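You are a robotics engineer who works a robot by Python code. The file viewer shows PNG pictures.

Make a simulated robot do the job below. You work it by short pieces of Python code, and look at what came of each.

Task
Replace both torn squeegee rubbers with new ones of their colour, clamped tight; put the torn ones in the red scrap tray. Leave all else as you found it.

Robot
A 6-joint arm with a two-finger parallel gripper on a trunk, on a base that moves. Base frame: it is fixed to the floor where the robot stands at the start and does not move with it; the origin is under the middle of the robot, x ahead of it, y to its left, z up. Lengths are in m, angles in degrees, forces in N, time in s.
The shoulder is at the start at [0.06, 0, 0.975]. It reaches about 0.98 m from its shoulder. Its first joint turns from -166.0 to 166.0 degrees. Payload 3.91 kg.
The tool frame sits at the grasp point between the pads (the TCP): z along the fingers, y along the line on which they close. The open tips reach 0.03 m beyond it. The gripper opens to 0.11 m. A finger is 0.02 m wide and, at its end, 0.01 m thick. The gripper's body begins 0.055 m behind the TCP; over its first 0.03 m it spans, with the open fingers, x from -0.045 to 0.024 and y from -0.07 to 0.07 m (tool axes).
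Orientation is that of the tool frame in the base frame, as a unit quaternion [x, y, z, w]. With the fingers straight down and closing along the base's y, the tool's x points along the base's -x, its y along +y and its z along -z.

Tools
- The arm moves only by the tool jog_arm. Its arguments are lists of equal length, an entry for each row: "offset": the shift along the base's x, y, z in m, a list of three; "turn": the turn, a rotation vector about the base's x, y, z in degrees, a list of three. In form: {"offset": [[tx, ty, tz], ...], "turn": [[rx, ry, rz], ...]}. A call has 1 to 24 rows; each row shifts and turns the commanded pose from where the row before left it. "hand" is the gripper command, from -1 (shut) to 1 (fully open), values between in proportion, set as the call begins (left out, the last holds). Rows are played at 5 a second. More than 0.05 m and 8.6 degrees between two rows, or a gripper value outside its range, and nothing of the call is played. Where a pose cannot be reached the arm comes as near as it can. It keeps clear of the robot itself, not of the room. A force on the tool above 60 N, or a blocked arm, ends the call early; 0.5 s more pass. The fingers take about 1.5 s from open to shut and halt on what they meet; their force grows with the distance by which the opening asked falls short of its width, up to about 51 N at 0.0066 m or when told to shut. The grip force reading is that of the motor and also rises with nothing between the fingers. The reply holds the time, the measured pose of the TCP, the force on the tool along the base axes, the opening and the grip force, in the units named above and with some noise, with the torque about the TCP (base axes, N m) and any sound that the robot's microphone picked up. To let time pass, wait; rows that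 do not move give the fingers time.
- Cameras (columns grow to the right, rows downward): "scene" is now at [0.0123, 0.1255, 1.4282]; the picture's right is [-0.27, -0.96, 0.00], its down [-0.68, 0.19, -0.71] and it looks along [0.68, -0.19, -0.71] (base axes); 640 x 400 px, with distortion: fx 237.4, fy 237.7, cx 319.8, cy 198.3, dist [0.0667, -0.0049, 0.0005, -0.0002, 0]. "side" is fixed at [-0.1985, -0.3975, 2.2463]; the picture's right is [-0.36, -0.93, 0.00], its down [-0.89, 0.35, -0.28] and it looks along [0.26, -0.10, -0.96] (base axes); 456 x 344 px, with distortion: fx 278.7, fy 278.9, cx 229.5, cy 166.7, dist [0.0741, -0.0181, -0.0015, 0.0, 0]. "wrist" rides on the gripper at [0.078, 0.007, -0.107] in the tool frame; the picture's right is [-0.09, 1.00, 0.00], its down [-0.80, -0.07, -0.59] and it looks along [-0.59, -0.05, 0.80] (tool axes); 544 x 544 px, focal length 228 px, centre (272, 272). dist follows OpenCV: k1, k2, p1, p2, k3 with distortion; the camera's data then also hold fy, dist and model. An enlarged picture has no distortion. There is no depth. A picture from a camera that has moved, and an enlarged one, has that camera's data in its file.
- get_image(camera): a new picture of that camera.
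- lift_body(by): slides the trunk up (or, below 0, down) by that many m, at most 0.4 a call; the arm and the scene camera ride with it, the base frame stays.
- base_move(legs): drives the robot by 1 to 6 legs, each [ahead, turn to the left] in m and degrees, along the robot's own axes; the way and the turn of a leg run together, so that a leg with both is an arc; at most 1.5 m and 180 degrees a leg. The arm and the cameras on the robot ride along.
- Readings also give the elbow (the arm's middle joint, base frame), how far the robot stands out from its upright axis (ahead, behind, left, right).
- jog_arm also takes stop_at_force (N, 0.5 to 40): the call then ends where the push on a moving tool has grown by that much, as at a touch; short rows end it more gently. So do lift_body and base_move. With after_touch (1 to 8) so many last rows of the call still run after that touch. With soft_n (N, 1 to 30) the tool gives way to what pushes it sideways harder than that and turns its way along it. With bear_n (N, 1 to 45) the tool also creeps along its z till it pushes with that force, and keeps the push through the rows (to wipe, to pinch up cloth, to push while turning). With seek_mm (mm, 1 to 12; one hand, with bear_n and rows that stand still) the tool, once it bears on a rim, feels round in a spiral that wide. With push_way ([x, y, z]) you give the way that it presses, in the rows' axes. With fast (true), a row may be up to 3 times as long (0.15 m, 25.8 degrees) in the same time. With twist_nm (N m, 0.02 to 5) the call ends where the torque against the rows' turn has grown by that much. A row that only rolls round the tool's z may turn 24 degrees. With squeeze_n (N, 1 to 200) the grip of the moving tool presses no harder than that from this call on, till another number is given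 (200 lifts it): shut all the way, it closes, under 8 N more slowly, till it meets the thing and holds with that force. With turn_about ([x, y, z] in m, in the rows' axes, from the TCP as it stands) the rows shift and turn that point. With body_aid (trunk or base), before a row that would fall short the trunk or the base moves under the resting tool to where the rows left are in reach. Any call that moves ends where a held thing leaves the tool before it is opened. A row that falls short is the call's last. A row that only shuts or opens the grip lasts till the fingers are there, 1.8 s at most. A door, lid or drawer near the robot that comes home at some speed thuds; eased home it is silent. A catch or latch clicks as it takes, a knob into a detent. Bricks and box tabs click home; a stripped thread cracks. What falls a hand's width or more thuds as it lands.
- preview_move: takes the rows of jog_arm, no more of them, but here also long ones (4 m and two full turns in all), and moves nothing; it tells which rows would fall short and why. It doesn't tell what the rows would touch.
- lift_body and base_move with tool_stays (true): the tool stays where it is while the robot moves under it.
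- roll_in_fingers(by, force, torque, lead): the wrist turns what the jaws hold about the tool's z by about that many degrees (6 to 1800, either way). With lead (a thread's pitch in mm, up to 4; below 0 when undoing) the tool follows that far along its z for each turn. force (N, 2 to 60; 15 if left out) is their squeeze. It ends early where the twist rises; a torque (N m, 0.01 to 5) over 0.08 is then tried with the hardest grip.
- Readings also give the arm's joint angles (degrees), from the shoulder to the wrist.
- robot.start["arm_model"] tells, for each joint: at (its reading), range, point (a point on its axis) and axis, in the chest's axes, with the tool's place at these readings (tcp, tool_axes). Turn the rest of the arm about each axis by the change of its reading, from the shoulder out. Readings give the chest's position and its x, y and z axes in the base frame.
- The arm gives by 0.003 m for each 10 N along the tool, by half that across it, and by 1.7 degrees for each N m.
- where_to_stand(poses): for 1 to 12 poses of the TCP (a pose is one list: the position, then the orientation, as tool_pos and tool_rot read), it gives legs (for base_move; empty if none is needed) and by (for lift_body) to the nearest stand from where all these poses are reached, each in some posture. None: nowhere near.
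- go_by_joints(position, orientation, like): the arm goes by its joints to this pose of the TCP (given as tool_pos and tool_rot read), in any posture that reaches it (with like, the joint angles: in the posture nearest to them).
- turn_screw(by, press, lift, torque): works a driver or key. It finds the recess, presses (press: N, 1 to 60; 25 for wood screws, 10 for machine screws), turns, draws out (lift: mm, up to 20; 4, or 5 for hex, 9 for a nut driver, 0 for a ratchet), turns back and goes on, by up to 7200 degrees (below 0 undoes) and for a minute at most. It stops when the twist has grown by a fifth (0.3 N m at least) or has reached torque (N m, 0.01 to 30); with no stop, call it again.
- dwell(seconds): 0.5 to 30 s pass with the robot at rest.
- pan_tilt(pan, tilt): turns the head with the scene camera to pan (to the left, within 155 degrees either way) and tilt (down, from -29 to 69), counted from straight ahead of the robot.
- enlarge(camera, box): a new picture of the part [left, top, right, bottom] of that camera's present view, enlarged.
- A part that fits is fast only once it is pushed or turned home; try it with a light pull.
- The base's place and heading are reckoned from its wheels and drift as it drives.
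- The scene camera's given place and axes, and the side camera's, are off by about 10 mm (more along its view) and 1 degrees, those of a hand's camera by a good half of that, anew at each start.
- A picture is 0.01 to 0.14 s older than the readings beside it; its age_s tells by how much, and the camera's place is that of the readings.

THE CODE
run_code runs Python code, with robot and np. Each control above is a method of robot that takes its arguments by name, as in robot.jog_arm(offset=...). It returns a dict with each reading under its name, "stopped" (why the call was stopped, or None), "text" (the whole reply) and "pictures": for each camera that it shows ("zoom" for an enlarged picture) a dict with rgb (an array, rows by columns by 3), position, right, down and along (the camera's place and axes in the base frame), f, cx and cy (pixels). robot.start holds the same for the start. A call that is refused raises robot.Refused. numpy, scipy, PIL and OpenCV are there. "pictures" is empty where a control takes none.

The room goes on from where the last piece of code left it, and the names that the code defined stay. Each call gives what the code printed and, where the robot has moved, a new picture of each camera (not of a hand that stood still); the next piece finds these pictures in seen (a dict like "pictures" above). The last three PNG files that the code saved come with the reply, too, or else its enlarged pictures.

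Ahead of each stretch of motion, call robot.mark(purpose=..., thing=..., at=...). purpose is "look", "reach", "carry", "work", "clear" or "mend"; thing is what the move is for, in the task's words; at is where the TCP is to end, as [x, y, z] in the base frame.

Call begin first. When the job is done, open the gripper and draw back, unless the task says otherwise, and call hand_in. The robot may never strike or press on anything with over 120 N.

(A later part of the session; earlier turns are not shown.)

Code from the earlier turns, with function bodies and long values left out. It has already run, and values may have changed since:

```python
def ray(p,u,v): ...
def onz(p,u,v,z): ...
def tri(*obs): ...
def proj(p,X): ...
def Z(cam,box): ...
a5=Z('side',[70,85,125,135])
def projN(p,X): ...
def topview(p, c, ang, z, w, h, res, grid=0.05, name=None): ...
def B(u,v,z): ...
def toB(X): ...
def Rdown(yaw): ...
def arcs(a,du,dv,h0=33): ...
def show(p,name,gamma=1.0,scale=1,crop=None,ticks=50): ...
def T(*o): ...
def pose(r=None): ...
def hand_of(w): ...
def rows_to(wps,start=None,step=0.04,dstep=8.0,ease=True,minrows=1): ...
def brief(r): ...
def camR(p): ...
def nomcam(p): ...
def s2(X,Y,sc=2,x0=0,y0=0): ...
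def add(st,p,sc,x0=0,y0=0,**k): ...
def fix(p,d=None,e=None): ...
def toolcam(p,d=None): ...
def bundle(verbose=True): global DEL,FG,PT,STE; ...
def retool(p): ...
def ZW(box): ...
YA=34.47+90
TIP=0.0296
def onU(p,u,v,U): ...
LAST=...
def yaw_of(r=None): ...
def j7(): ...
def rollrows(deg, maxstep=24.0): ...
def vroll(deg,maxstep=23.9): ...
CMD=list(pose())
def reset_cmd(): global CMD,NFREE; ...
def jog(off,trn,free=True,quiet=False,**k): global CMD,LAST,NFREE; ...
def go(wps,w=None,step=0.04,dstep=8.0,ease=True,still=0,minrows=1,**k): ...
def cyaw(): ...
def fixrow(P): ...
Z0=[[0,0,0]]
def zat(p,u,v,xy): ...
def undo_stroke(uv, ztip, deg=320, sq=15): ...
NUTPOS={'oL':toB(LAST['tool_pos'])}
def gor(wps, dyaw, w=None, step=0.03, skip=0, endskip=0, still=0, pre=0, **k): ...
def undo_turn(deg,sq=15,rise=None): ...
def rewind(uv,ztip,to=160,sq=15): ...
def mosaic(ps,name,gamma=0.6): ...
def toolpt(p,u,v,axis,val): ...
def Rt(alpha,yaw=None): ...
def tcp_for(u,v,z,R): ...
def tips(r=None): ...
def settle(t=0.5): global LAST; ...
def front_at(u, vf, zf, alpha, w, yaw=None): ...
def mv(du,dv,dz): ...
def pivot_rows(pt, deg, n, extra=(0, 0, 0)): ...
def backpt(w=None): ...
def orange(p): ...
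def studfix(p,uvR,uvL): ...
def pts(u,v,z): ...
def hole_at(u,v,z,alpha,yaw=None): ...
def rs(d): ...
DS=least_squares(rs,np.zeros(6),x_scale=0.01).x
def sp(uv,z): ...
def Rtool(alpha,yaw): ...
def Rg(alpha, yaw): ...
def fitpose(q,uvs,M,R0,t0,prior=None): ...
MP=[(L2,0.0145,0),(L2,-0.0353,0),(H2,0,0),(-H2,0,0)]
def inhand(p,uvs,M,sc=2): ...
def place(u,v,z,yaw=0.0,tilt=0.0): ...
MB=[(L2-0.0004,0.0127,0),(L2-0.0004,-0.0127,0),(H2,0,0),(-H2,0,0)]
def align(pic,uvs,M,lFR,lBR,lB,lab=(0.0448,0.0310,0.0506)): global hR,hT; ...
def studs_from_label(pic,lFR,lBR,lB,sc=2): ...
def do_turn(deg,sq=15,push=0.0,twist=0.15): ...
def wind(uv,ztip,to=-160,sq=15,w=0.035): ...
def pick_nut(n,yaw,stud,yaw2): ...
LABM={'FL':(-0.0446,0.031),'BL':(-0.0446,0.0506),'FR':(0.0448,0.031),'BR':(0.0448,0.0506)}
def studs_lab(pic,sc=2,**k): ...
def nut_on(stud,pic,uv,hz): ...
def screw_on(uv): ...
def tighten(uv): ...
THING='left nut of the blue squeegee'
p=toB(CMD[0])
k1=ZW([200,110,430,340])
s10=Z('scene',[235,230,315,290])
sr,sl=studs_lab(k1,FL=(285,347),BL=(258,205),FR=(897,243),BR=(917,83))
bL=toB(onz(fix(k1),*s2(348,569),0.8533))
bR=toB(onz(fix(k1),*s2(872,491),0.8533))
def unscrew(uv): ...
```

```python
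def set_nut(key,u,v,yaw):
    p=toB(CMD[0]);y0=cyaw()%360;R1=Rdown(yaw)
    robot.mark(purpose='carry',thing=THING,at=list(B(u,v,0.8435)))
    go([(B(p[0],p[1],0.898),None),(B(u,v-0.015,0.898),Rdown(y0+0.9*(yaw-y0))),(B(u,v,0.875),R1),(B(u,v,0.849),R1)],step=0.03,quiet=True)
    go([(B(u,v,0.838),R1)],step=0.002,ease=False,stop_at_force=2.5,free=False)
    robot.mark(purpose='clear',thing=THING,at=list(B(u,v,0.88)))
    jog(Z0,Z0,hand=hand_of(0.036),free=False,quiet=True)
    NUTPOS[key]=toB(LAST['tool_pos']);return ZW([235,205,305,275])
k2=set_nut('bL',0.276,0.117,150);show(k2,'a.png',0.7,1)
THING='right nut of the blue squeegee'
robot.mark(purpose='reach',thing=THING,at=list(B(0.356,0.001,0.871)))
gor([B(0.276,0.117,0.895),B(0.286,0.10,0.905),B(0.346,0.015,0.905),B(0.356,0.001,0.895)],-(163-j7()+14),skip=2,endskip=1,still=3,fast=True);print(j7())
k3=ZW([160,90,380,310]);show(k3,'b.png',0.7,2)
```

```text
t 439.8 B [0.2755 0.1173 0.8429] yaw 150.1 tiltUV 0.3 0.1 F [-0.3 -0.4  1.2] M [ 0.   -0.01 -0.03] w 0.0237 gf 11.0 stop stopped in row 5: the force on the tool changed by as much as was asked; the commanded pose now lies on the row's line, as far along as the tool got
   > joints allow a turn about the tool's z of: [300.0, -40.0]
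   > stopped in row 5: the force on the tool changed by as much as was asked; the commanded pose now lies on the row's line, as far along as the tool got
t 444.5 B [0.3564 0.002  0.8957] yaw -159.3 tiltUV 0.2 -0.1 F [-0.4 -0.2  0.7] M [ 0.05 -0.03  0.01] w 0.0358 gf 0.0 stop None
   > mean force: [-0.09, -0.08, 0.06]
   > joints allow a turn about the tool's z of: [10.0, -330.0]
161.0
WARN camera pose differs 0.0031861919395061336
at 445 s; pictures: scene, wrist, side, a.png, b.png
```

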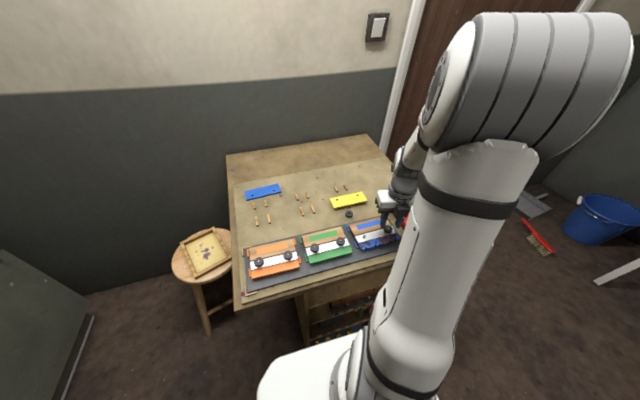

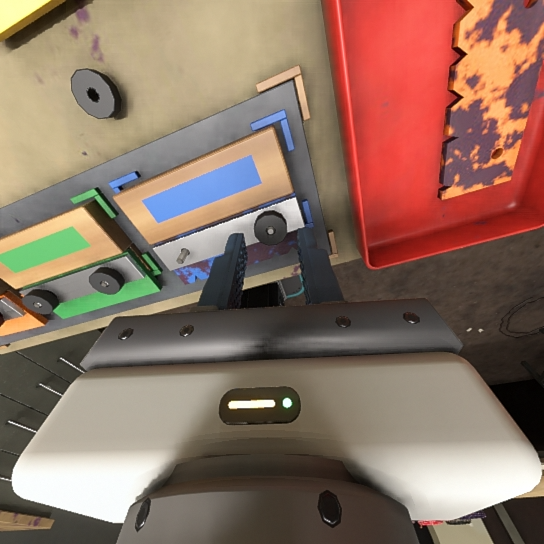

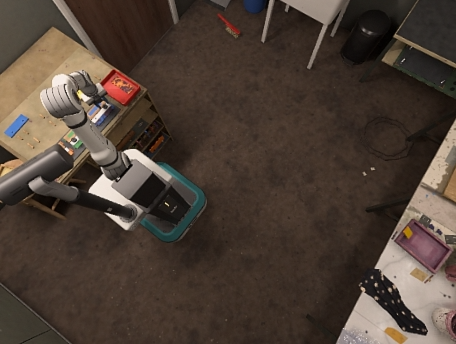

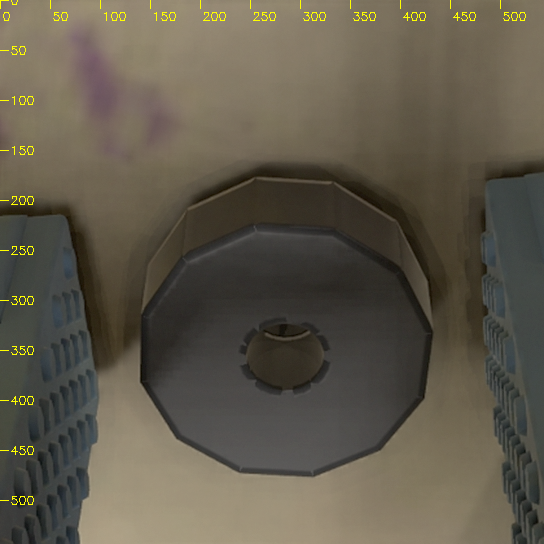

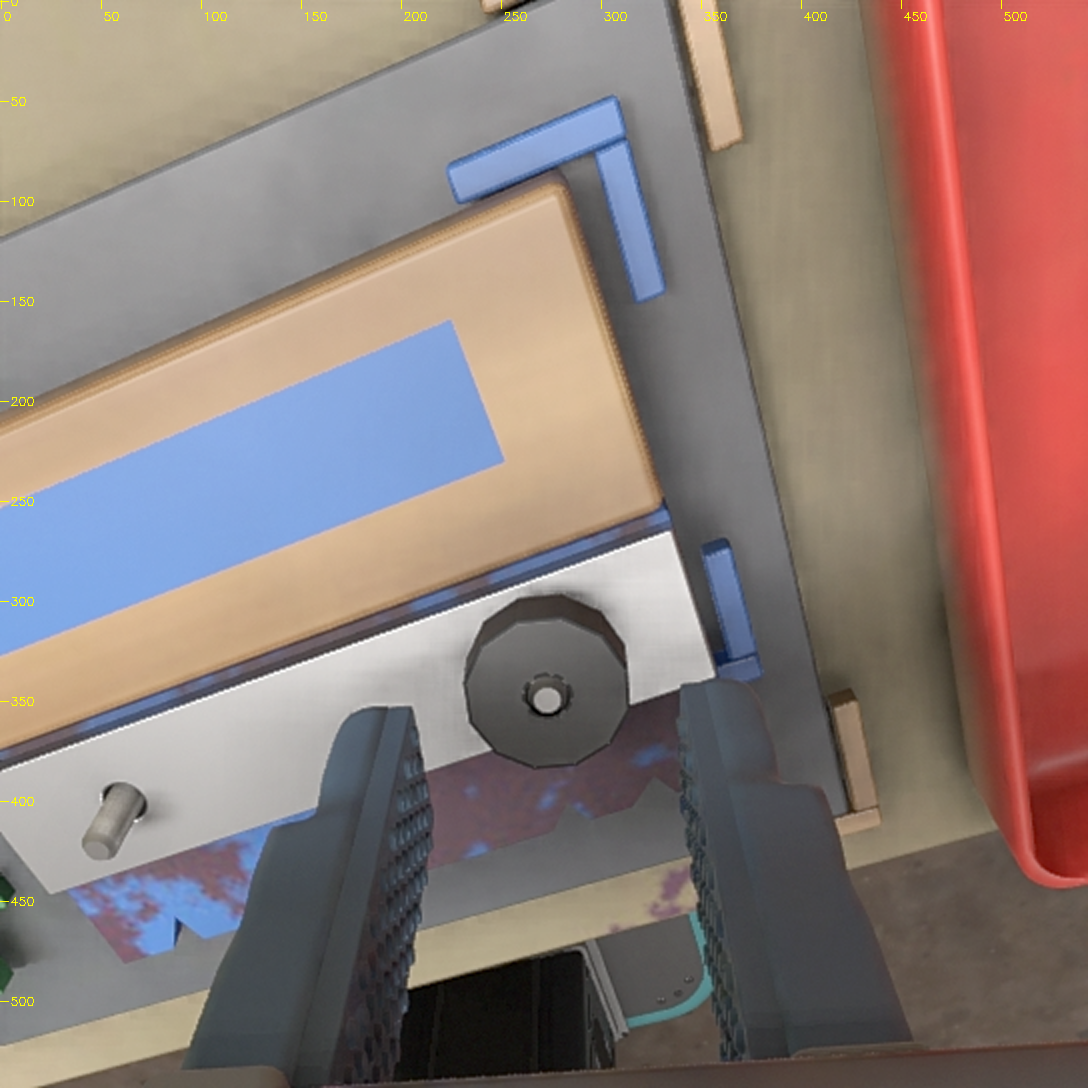

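```python
NUTPOS['bL']=toB(onz(fix(k2),285,356,0.824))
bR=toB(onz(fix(k3),*s2(546,700),0.8533));print(bR,toB(onz(fix(k3),*s2(97,848),0.8533)),NUTPOS['bL'])
r=unscrew((bR[0],bR[1]-0.0005))
```

```text
[0.3564 0.0045 0.8533] [0.2775 0.0033 0.8533] [0.2757 0.1171 0.824 ]
t 446.7 B [0.3553 0.0033 0.8709] yaw -159.2 tiltUV -0.3 -0.0 F [ 0.2 -0.6  0.4] M [-0.01  0.02  0.01] w 0.0239 gf 32.1 stop None
   > mean force: [0.08, -0.1, 0.27]
   > joints allow a turn about the tool's z of: [10.0, -330.0]
t 450.2 B [0.3569 0.0027 0.8725] yaw 165.9 tiltUV -0.1 0.2 F [ 0.4 -0.5 -0.5] M [-0.02 -0.08 -0.02] w 0.0239 gf 31.8 stop None
   > joints allow a turn about the tool's z of: [330.0, 0.0]
t 458.9 B [0.3568 0.0046 0.8736] yaw 166.1 tiltUV -0.2 -0.1 F [-0.1 -0.7  0.6] M [-0.    0.01 -0.06] w 0.0238 gf 12.5 stop None
   > joints allow a turn about the tool's z of: [330.0, 0.0]
t 467.9 B [0.3557 0.0028 0.8736] yaw 166.7 tiltUV 0.1 -0.1 F [-0.1 -1.2  0. ] M [-0.    0.05  0.01] w 0.0236 gf 10.4 stop None
   > joints allow a turn about the tool's z of: [330.0, 0.0]
t 476.5 B [0.3573 0.0037 0.8752] yaw 166.2 tiltUV 0.2 -0.2 F [-0.1 -0.8 -0.2] M [-0.03 -0.03 -0.03] w 0.025 gf 13.0 stop None
   > joints allow a turn about the tool's z of: [330.0, 0.0]
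t 485.5 B [0.3566 0.0036 0.878 ] yaw 166.7 tiltUV 0.1 0.2 F [-0.3 -0.6 -0.4] M [ 0.02 -0.01  0.03] w 0.025 gf 9.4 stop None
   > joints allow a turn about the tool's z of: [330.0, 0.0]
turned 1645.8999999999999
at 485 s; pictures: scene, wrist, side, a.png
```

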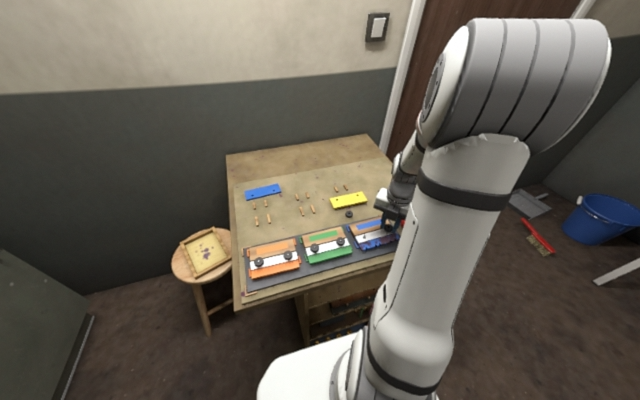

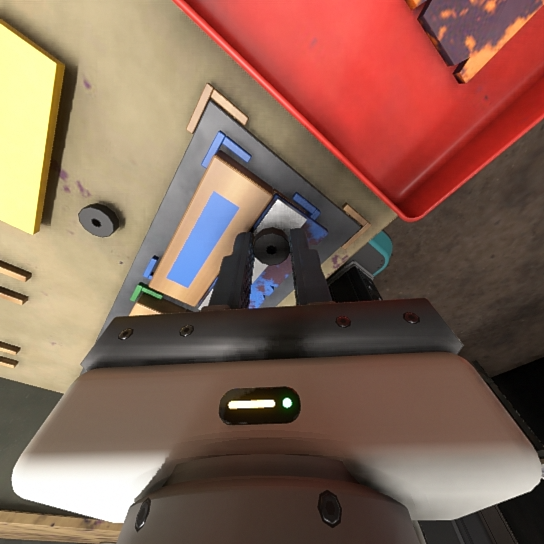

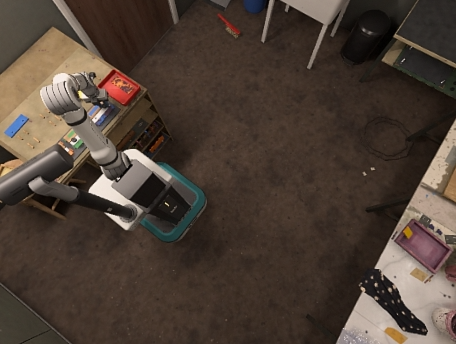

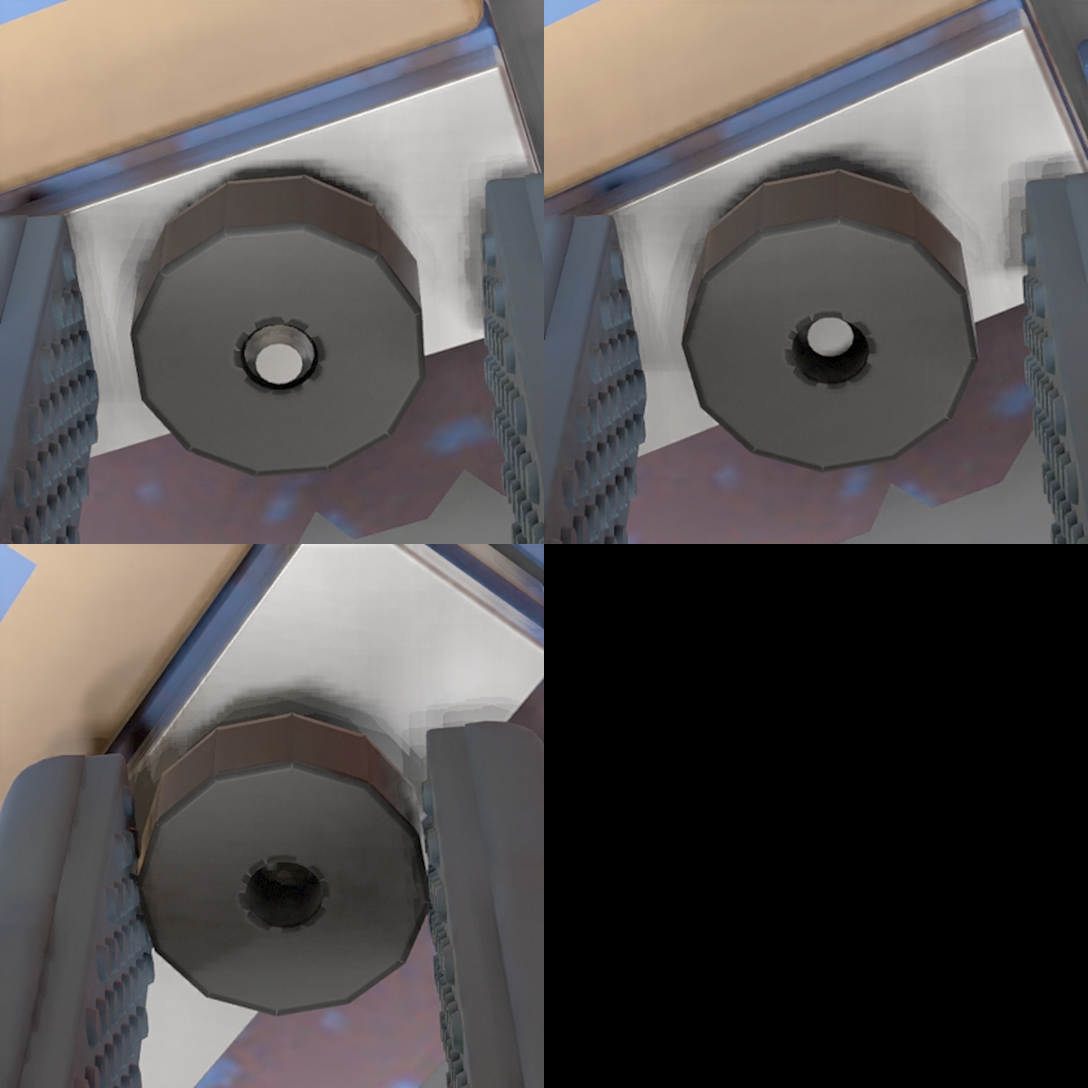

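```python
k4=set_nut('bR',0.345,0.117,145)
UB=0.3168
R=Rt(9.5,YA)
robot.mark(purpose='reach',thing='clamp bar of the blue squeegee',at=list(tcp_for(UB,0,0.836,R)))
go([(B(0.345,0.115,0.885),None),(tcp_for(UB+0.008,0.03,0.87,Rt(7,YA+4)),Rt(7,YA+4)),(tcp_for(UB,0,0.858,R),R),(tcp_for(UB,0,0.8435,R),R)],step=0.03,still=4)
tips();print(LAST['joint angles'])
k5=ZW([170,100,380,320]);show(k5,'a.png',0.7,2);show(k4,'b.png',0.7,1)
```

```text
t 488.8 B [0.3464 0.1177 0.8432] yaw 145.0 tiltUV 0.1 0.1 F [-0.2  0.5  0.2] M [ 0.04 -0.01  0.01] w 0.025 gf 8.8 stop stopped in row 5: the force on the tool changed by as much as was asked; the commanded pose now lies on the row's line, as far along as the tool got
   > joints allow a turn about the tool's z of: [300.0, -30.0]
   > stopped in row 5: the force on the tool changed by as much as was asked; the commanded pose now lies on the row's line, as far along as the tool got
t 491.8 B [ 0.3147 -0.0058  0.873 ] yaw 124.5 tiltUV 0.2 9.5 F [-0.3 -0.9 -0.5] M [-0.03 -0.01 -0.02] w 0.0357 gf 0.1 stop None
   > mean force: [0.1, -0.03, -0.35]
   > joints allow a turn about the tool's z of: [300.0, -40.0]
front tip [314.7 -18.5 840.8] back tip [314.7  16.7 846.8]
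[29.4, 9.8, 0.0, 136.6, 11.1, 25.8, -130.9]
at 492 s; pictures: scene, wrist, side, a.png, b.png
```

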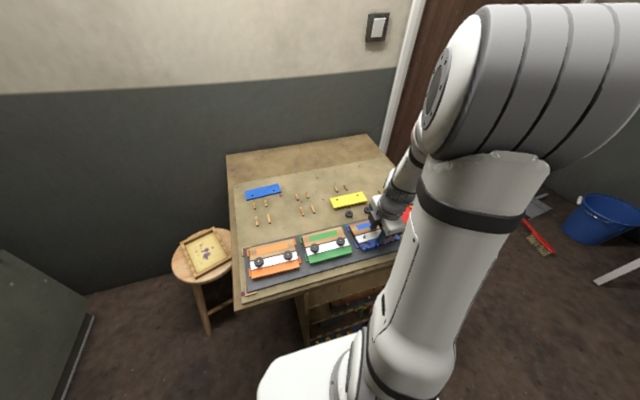

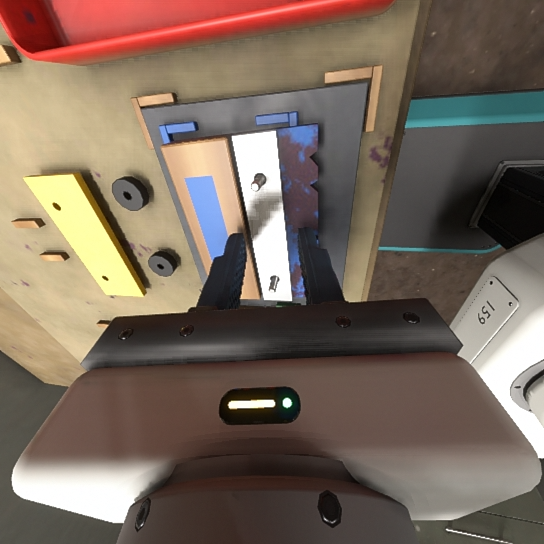

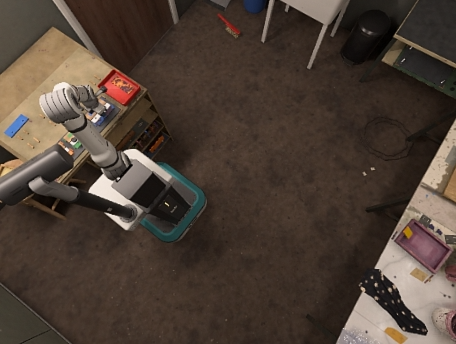

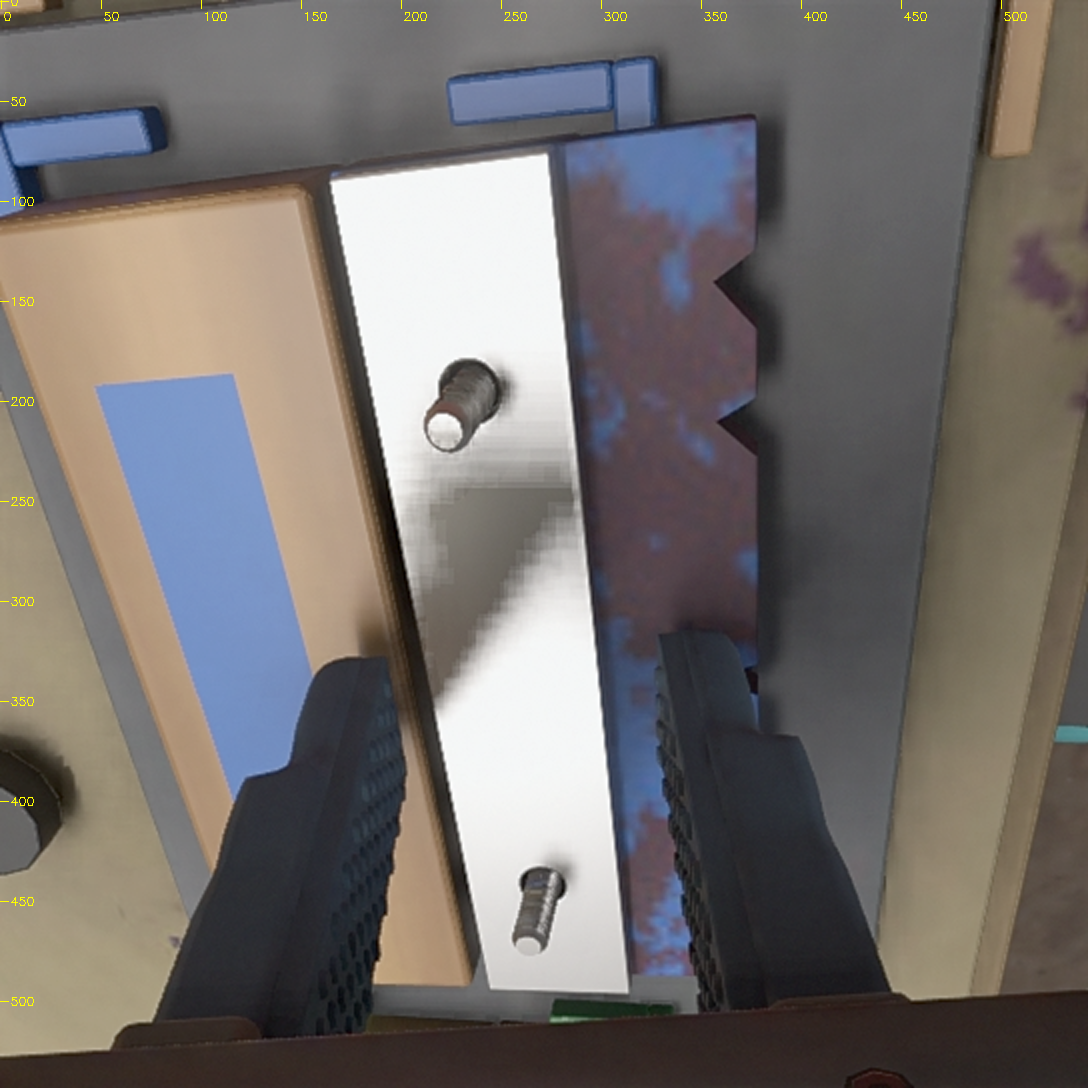

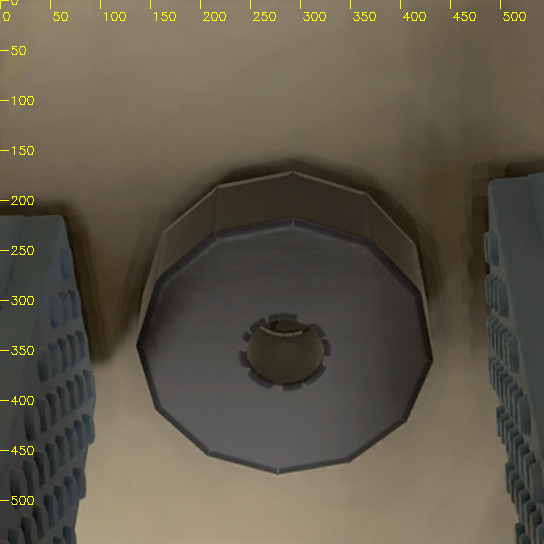

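```python
NUTPOS['bR']=toB(onz(fix(k4),285,352,0.824));print(NUTPOS['bR'])
q=fix(k5);K={}
for n,uv,z in [('BR',(331,181),0.838),('FR',(548,153),0.838),('BL',(490,988),0.838),('FL',(629,992),0.838),('SR',(443,431),0.8533),('SL',(528,946),0.8533),('lFR',(233,374),0.8386),('lBR',(95,386),0.8386),('rFR',(755,119),0.833),('n1',(714,281),0.833),('n2',(717,421),0.833),('loc',(656,58),0.8232)]:
    K[n]=toB(onz(q,*s2(*uv),z));print(n,K[n]*1000)
q=fix(k1);print([np.round(toB(onz(q,*s2(*uv),0.833))*1000,1) for uv in [(251,701),(329,662),(769,611),(860,598)]])
q=fix(a5,DS);print([np.round(toB(onz(q,*uv,0.833))*1000,1) for uv in [(238,263),(268,238),(268,233),(310,187),(324,170)]])
print(toB(CMD[0])-toB(pose()[0]))
```

```text
[0.3466 0.1177 0.824 ]
BR [380.6511  17.046  838.    ]
FR [381.5013  -8.4711 838.    ]
BL [252.7399  12.8915 838.    ]
FL [253.5513 -12.5086 838.    ]
SR [356.4511   3.496  853.3   ]
SL [277.2734   0.9133 853.3   ]
lFR [360.427   34.3091 838.6   ]
lBR [359.875   54.0187 838.6   ]
rFR [382.5159 -30.8872 833.    ]
n1 [366.5745 -26.5302 833.    ]
n2 [350.2971 -27.0073 833.    ]
loc [388.593  -19.3957 823.2   ]
[array([251.7, -33.3, 833. ]), array([268.2, -27.1, 833. ]), array([349.5, -29.5, 833. ]), array([365.6, -29.4, 833. ])]
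[array([264.4, -29.7, 833. ]), array([293.8, -34.7, 833. ]), array([297. , -31.8, 833. ]), array([345.8, -32.4, 833. ]), array([363.3, -31.6, 833. ])]
[0. 0. 0.]
at 492 s; pictures: none, as the robot has not moved
```

```python
YB=YA+1.8;UB=0.3171
R=Rg(9.5,YB)
robot.mark(purpose='work',thing='clamp bar of the blue squeegee',at=list(tcp_for(UB,0,0.834,R)))
go([(tcp_for(UB,-0.001,0.8395,R),R),(tcp_for(UB,0.0002,0.834,R),R)],step=0.002,ease=False,free=False,still=2)
tips()
k6=ZW([205,105,355,305]);show(k6,'a.png',0.7,2)
```

```text
t 493.5 B [ 0.3175 -0.005   0.8655] yaw 126.3 tiltUV -0.5 9.3 F [-0.5 -2.5  4. ] M [-0.11 -0.02 -0.04] w 0.0358 gf 1.5 stop None
   > mean force: [-2.49, -0.48, 4.22]
   > joints allow a turn about the tool's z of: [300.0, -30.0]
front tip [317.8 -17.9 833.4] back tip [316.6  17.4 839.2]
at 494 s; pictures: scene, wrist, side, a.png
```

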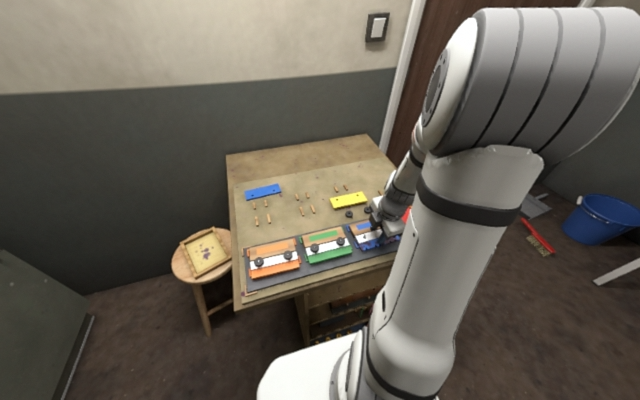

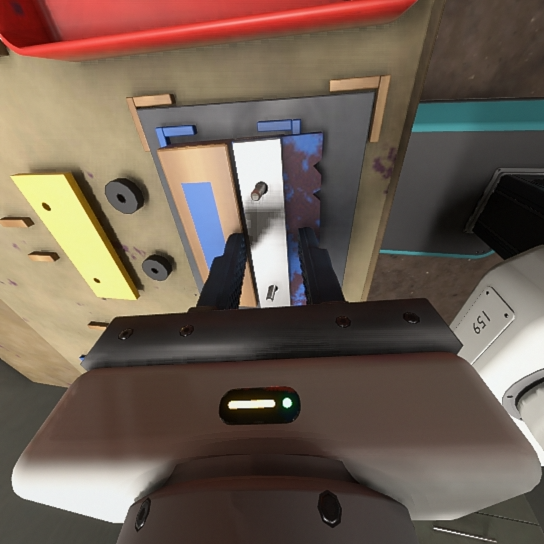

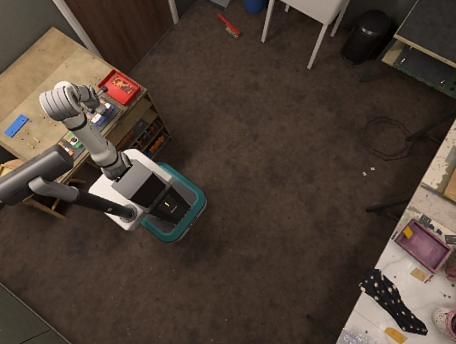

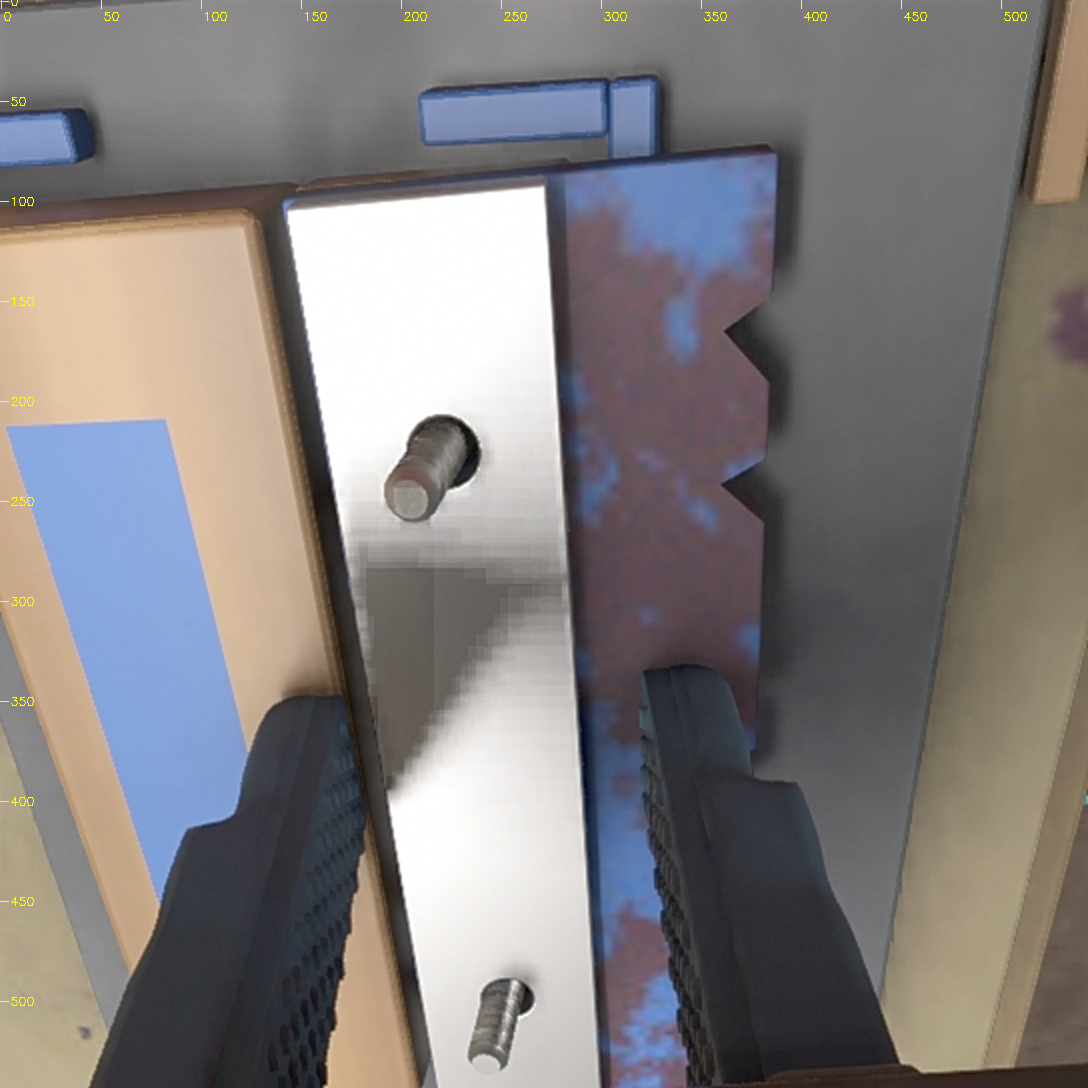

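```python
go(pivot_rows(np.array([0,0.026,TIP]),-0.8,1,(0,0.0005,-0.001)),minrows=2,still=2,free=False);tips()
k7=ZW([205,105,355,305]);show(k7,'a.png',0.7,2)
```

```text
t 494.4 B [ 0.3175 -0.0046  0.865 ] yaw 126.2 tiltUV -0.6 8.6 F [-1.1 -3.7  6.2] M [-0.08 -0.06 -0.05] w 0.0358 gf 0.7 stop None
   > mean force: [-2.23, -0.17, 5.43]
   > joints allow a turn about the tool's z of: [300.0, -40.0]
front tip [317.7 -17.9 833.1] back tip [316.7  17.5 838.4]
at 494 s; pictures: scene, wrist, side, a.png
```

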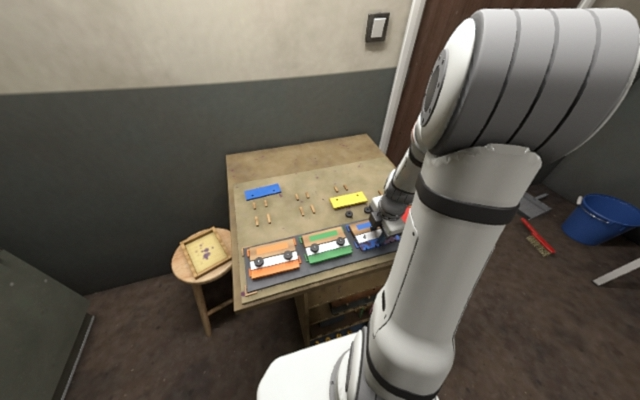

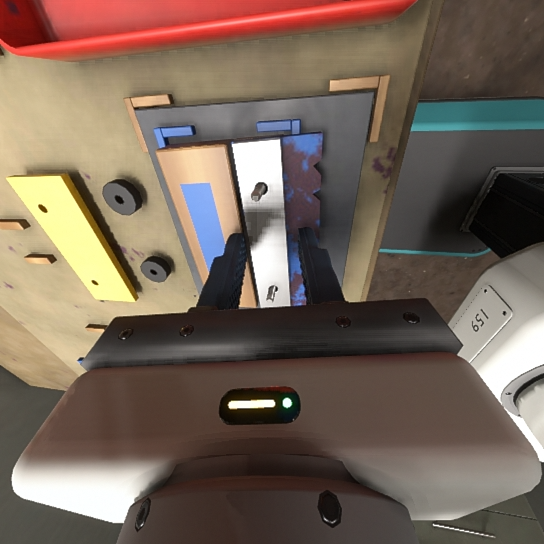

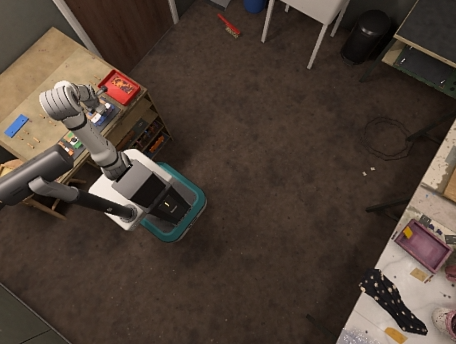

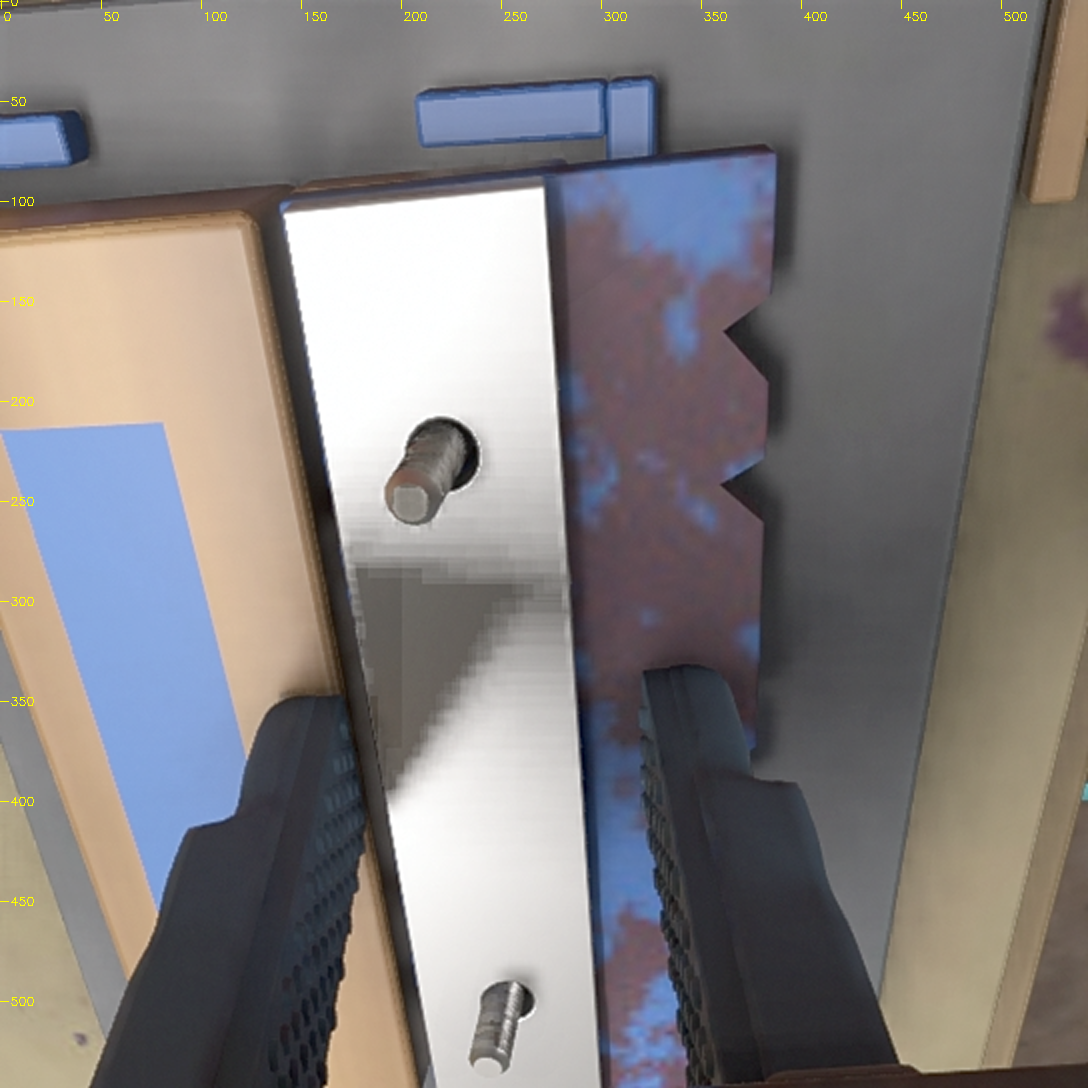

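```python
import inspect
print(pose()); print(CMD)
```

```text
(array([0.7064, 0.0039, 0.865 ]), Rotation.from_matrix(array([[ 0.591 , -0.7982,  0.1165],
                            [-0.8067, -0.5837,  0.093 ],
                            [-0.0062, -0.149 , -0.9888]])))
[array([0.707 , 0.0046, 0.8619]), Rotation.from_matrix(array([[ 0.5916, -0.797 ,  0.1217],
                            [-0.8062, -0.5847,  0.0898],
                            [-0.0004, -0.1513, -0.9885]]))]
at 494 s; pictures: none, as the robot has not moved
```

```python
print(LABM, MP, MB)
pz=ZW([170,130,370,330]);show(pz,'a.png',0.6,1)
pw=robot.get_image(camera='wrist')['pictures']['wrist'];show(pw,'b.png',0.7,1.5)
ps=robot.get_image(camera='scene')['pictures']['scene'];show(ps,'c.png',0.8,1.5)
tips()
```

```text
{'FL': (-0.0446, 0.031), 'BL': (-0.0446, 0.0506), 'FR': (0.0448, 0.031), 'BR': (0.0448, 0.0506)} [(0.0647, 0.0145, 0), (0.0647, -0.0353, 0), (0.0398, 0, 0), (-0.0398, 0, 0)] [(0.0643, 0.0127, 0), (0.0643, -0.0127, 0), (0.0398, 0, 0), (-0.0398, 0, 0)]
front tip [317.7 -17.9 833.1] back tip [316.7  17.5 838.4]
at 494 s; pictures: a.png, b.png, c.png
```

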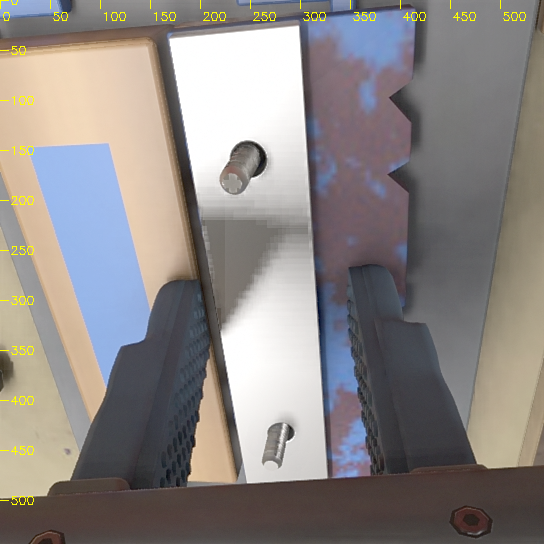

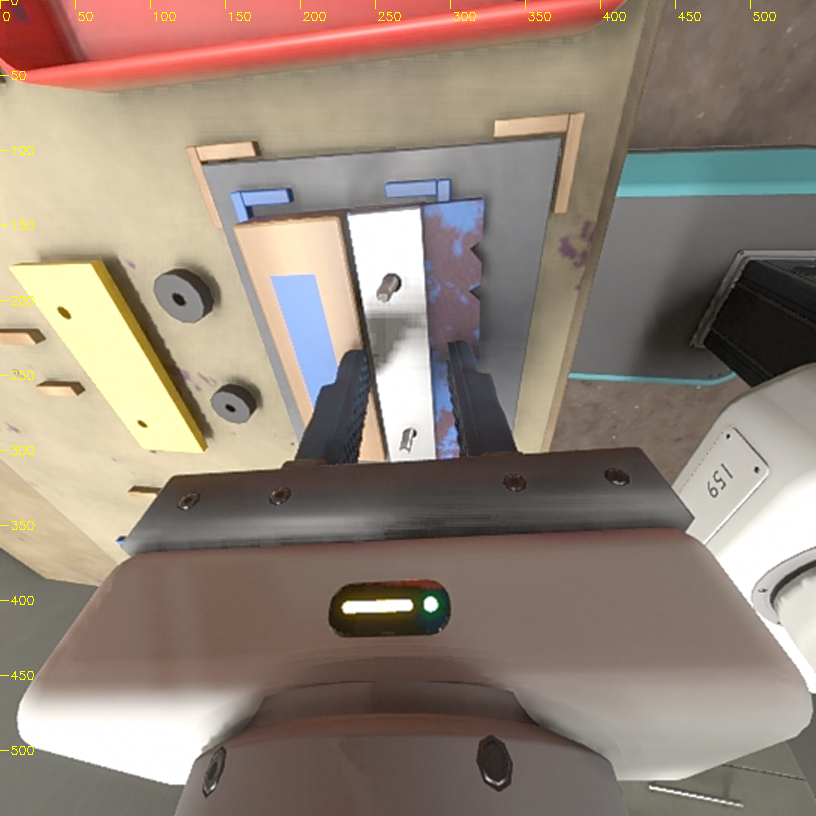

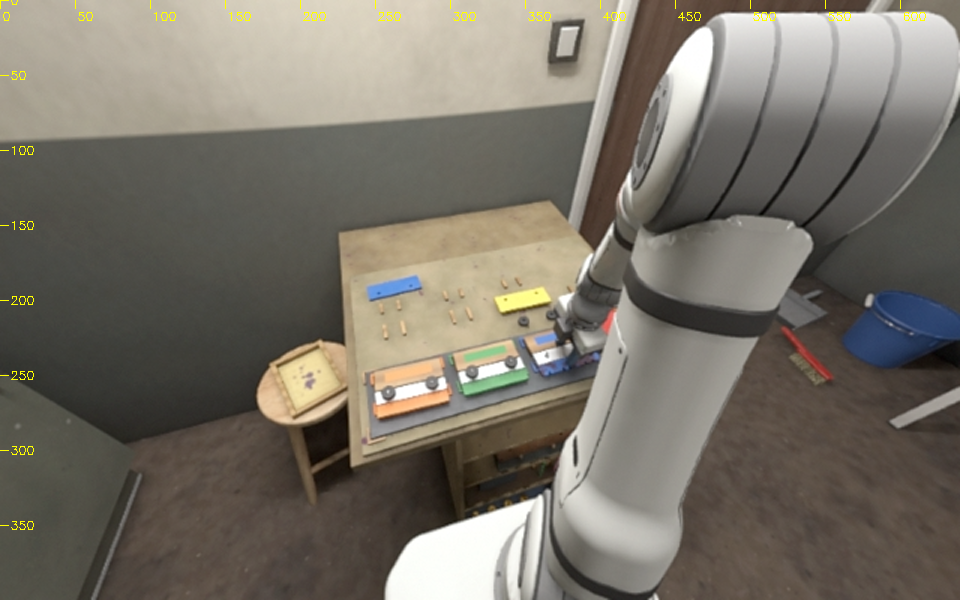

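```python
robot.mark(purpose='work',thing='clamp bar of the blue squeegee',at=list(pose()[0]))
go(pivot_rows(backpt(),1.0,1),still=2,free=False);tips()
p1=ZW([170,130,370,330]);show(p1,'a.png',0.6,1)
```

```text
t 495.1 B [ 0.3176 -0.0056  0.8649] yaw 126.0 tiltUV -0.3 9.4 F [-1.  -2.3  4.7] M [-0.09  0.    0.01] w 0.0359 gf 0.9 stop None
   > mean force: [-2.72, -0.66, 5.05]
   > joints allow a turn about the tool's z of: [310.0, -30.0]
front tip [317.9 -18.5 832.8] back tip [316.9  16.9 838.6]
at 495 s; pictures: scene, wrist, side, a.png
```

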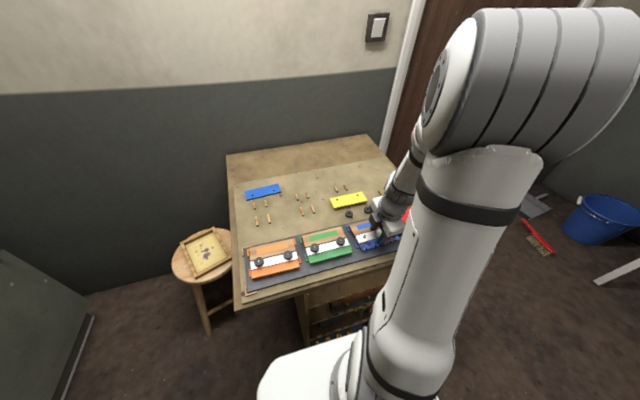

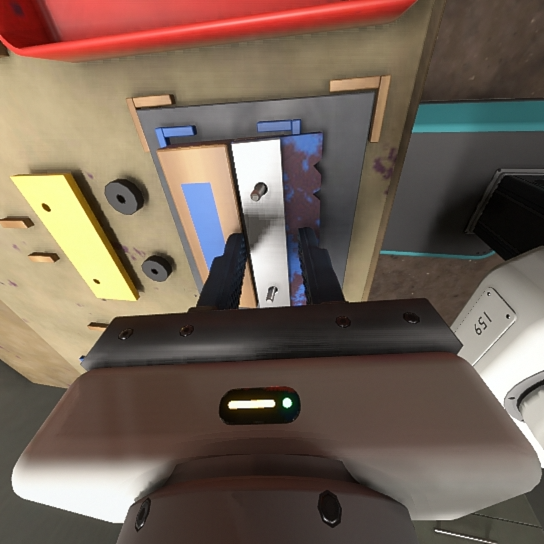

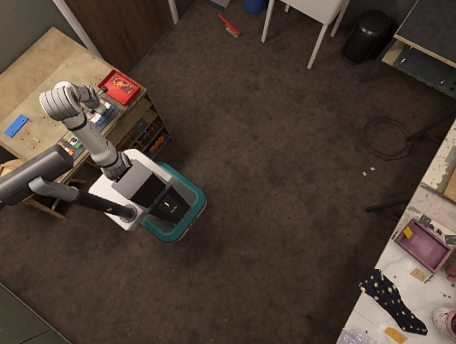

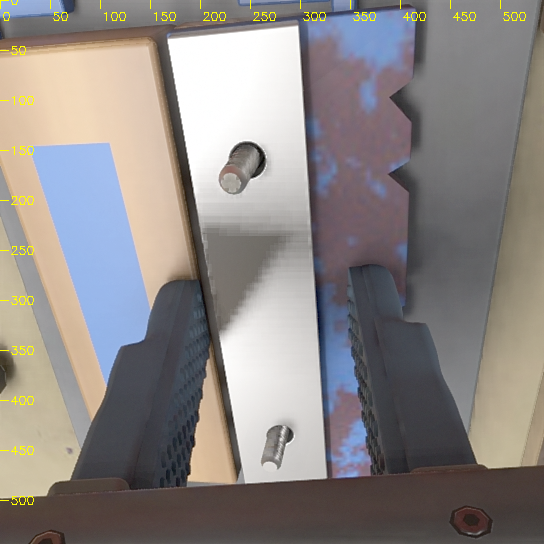

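```python
jog(Z0*2,Z0*2,hand=hand_of(0.021),squeeze_n=7,free=False);tips()
p1=ZW([170,130,370,330]);show(p1,'a.png',0.6,1)
```

```text
t 497.1 B [ 0.3186 -0.0039  0.8643] yaw 126.0 tiltUV -0.3 9.7 F [2.3 0.1 6.2] M [-0.06 -0.05 -0.02] w 0.0254 gf 5.5 stop None
   > mean force: [-0.46, -0.43, 6.06]
   > joints allow a turn about the tool's z of: [310.0, -30.0]
front tip [318.8 -11.4 833. ] back tip [318.1  13.6 837.3]
at 497 s; pictures: scene, wrist, side, a.png
```

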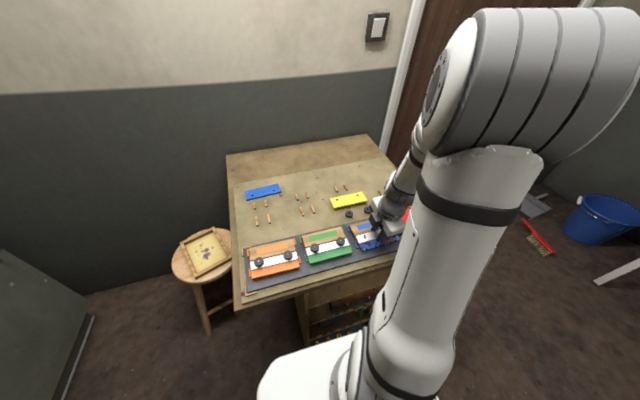

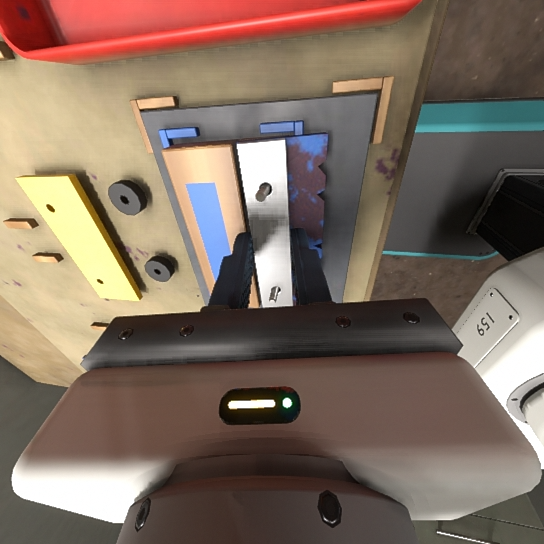

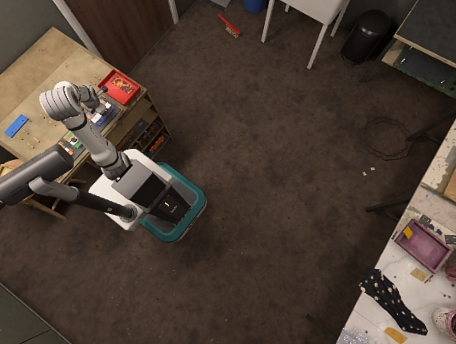

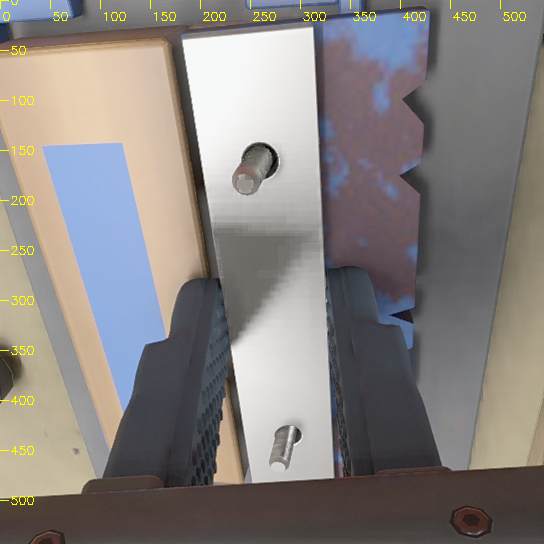

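```python
q=fix(p1)
sr=toB(onz(q,246,184,0.8533));sl=toB(onz(q,280,464,0.8533));print(sr*1000,sl*1000)
print('cmd',toB(CMD[0])*1000, 'meas',toB(pose()[0])*1000)
show(p1,'a.png',0.6,2)
```

```text
[357.       1.4058 853.3   ] [279.3727  -0.58   853.3   ]
cmd [317.2535  -4.1775 861.5103] meas [318.616   -3.8835 864.3   ]
at 497 s; pictures: a.png
```

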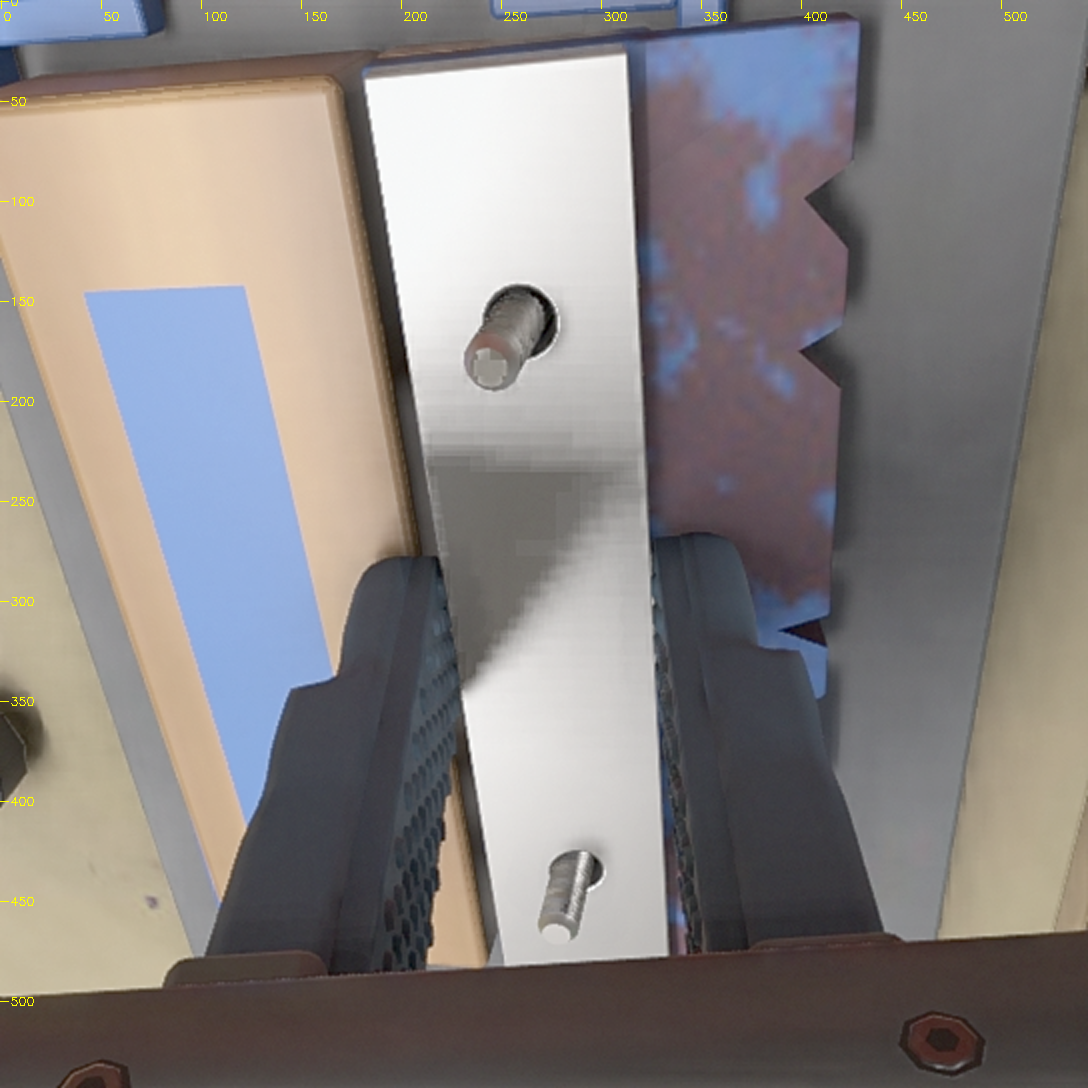

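```python
YB=126.1
robot.mark(purpose='carry',thing='clamp bar of the blue squeegee',at=list(B(0.452,0.179,0.8185+TIP)))
jog(Z0,Z0,hand=-1,squeeze_n=11,free=False,quiet=True)
W=[]
for z,a in ((0.8375,8),(0.841,1),(0.846,0)):
    R=Rtool(a,YB);W.append((tcp_for(0.318,0.0007,z,R),R))
go(W,step=0.003,dstep=3,still=1,free=False);tips()
p1=ZW([170,130,370,330]);show(p1,'a.png',0.6,1)
```

```text
t 499.6 B [0.3186 0.0014 0.8749] yaw 126.0 tiltUV -0.4 -0.1 F [ 0.4  0.1 -0.7] M [ 0.02 -0.01 -0.03] w 0.0254 gf 9.8 stop None
   > joints allow a turn about the tool's z of: [290.0, -50.0]
front tip [318.7 -11.4 845.3] back tip [318.1  14.  845.3]
at 500 s; pictures: scene, wrist, side, a.png
```

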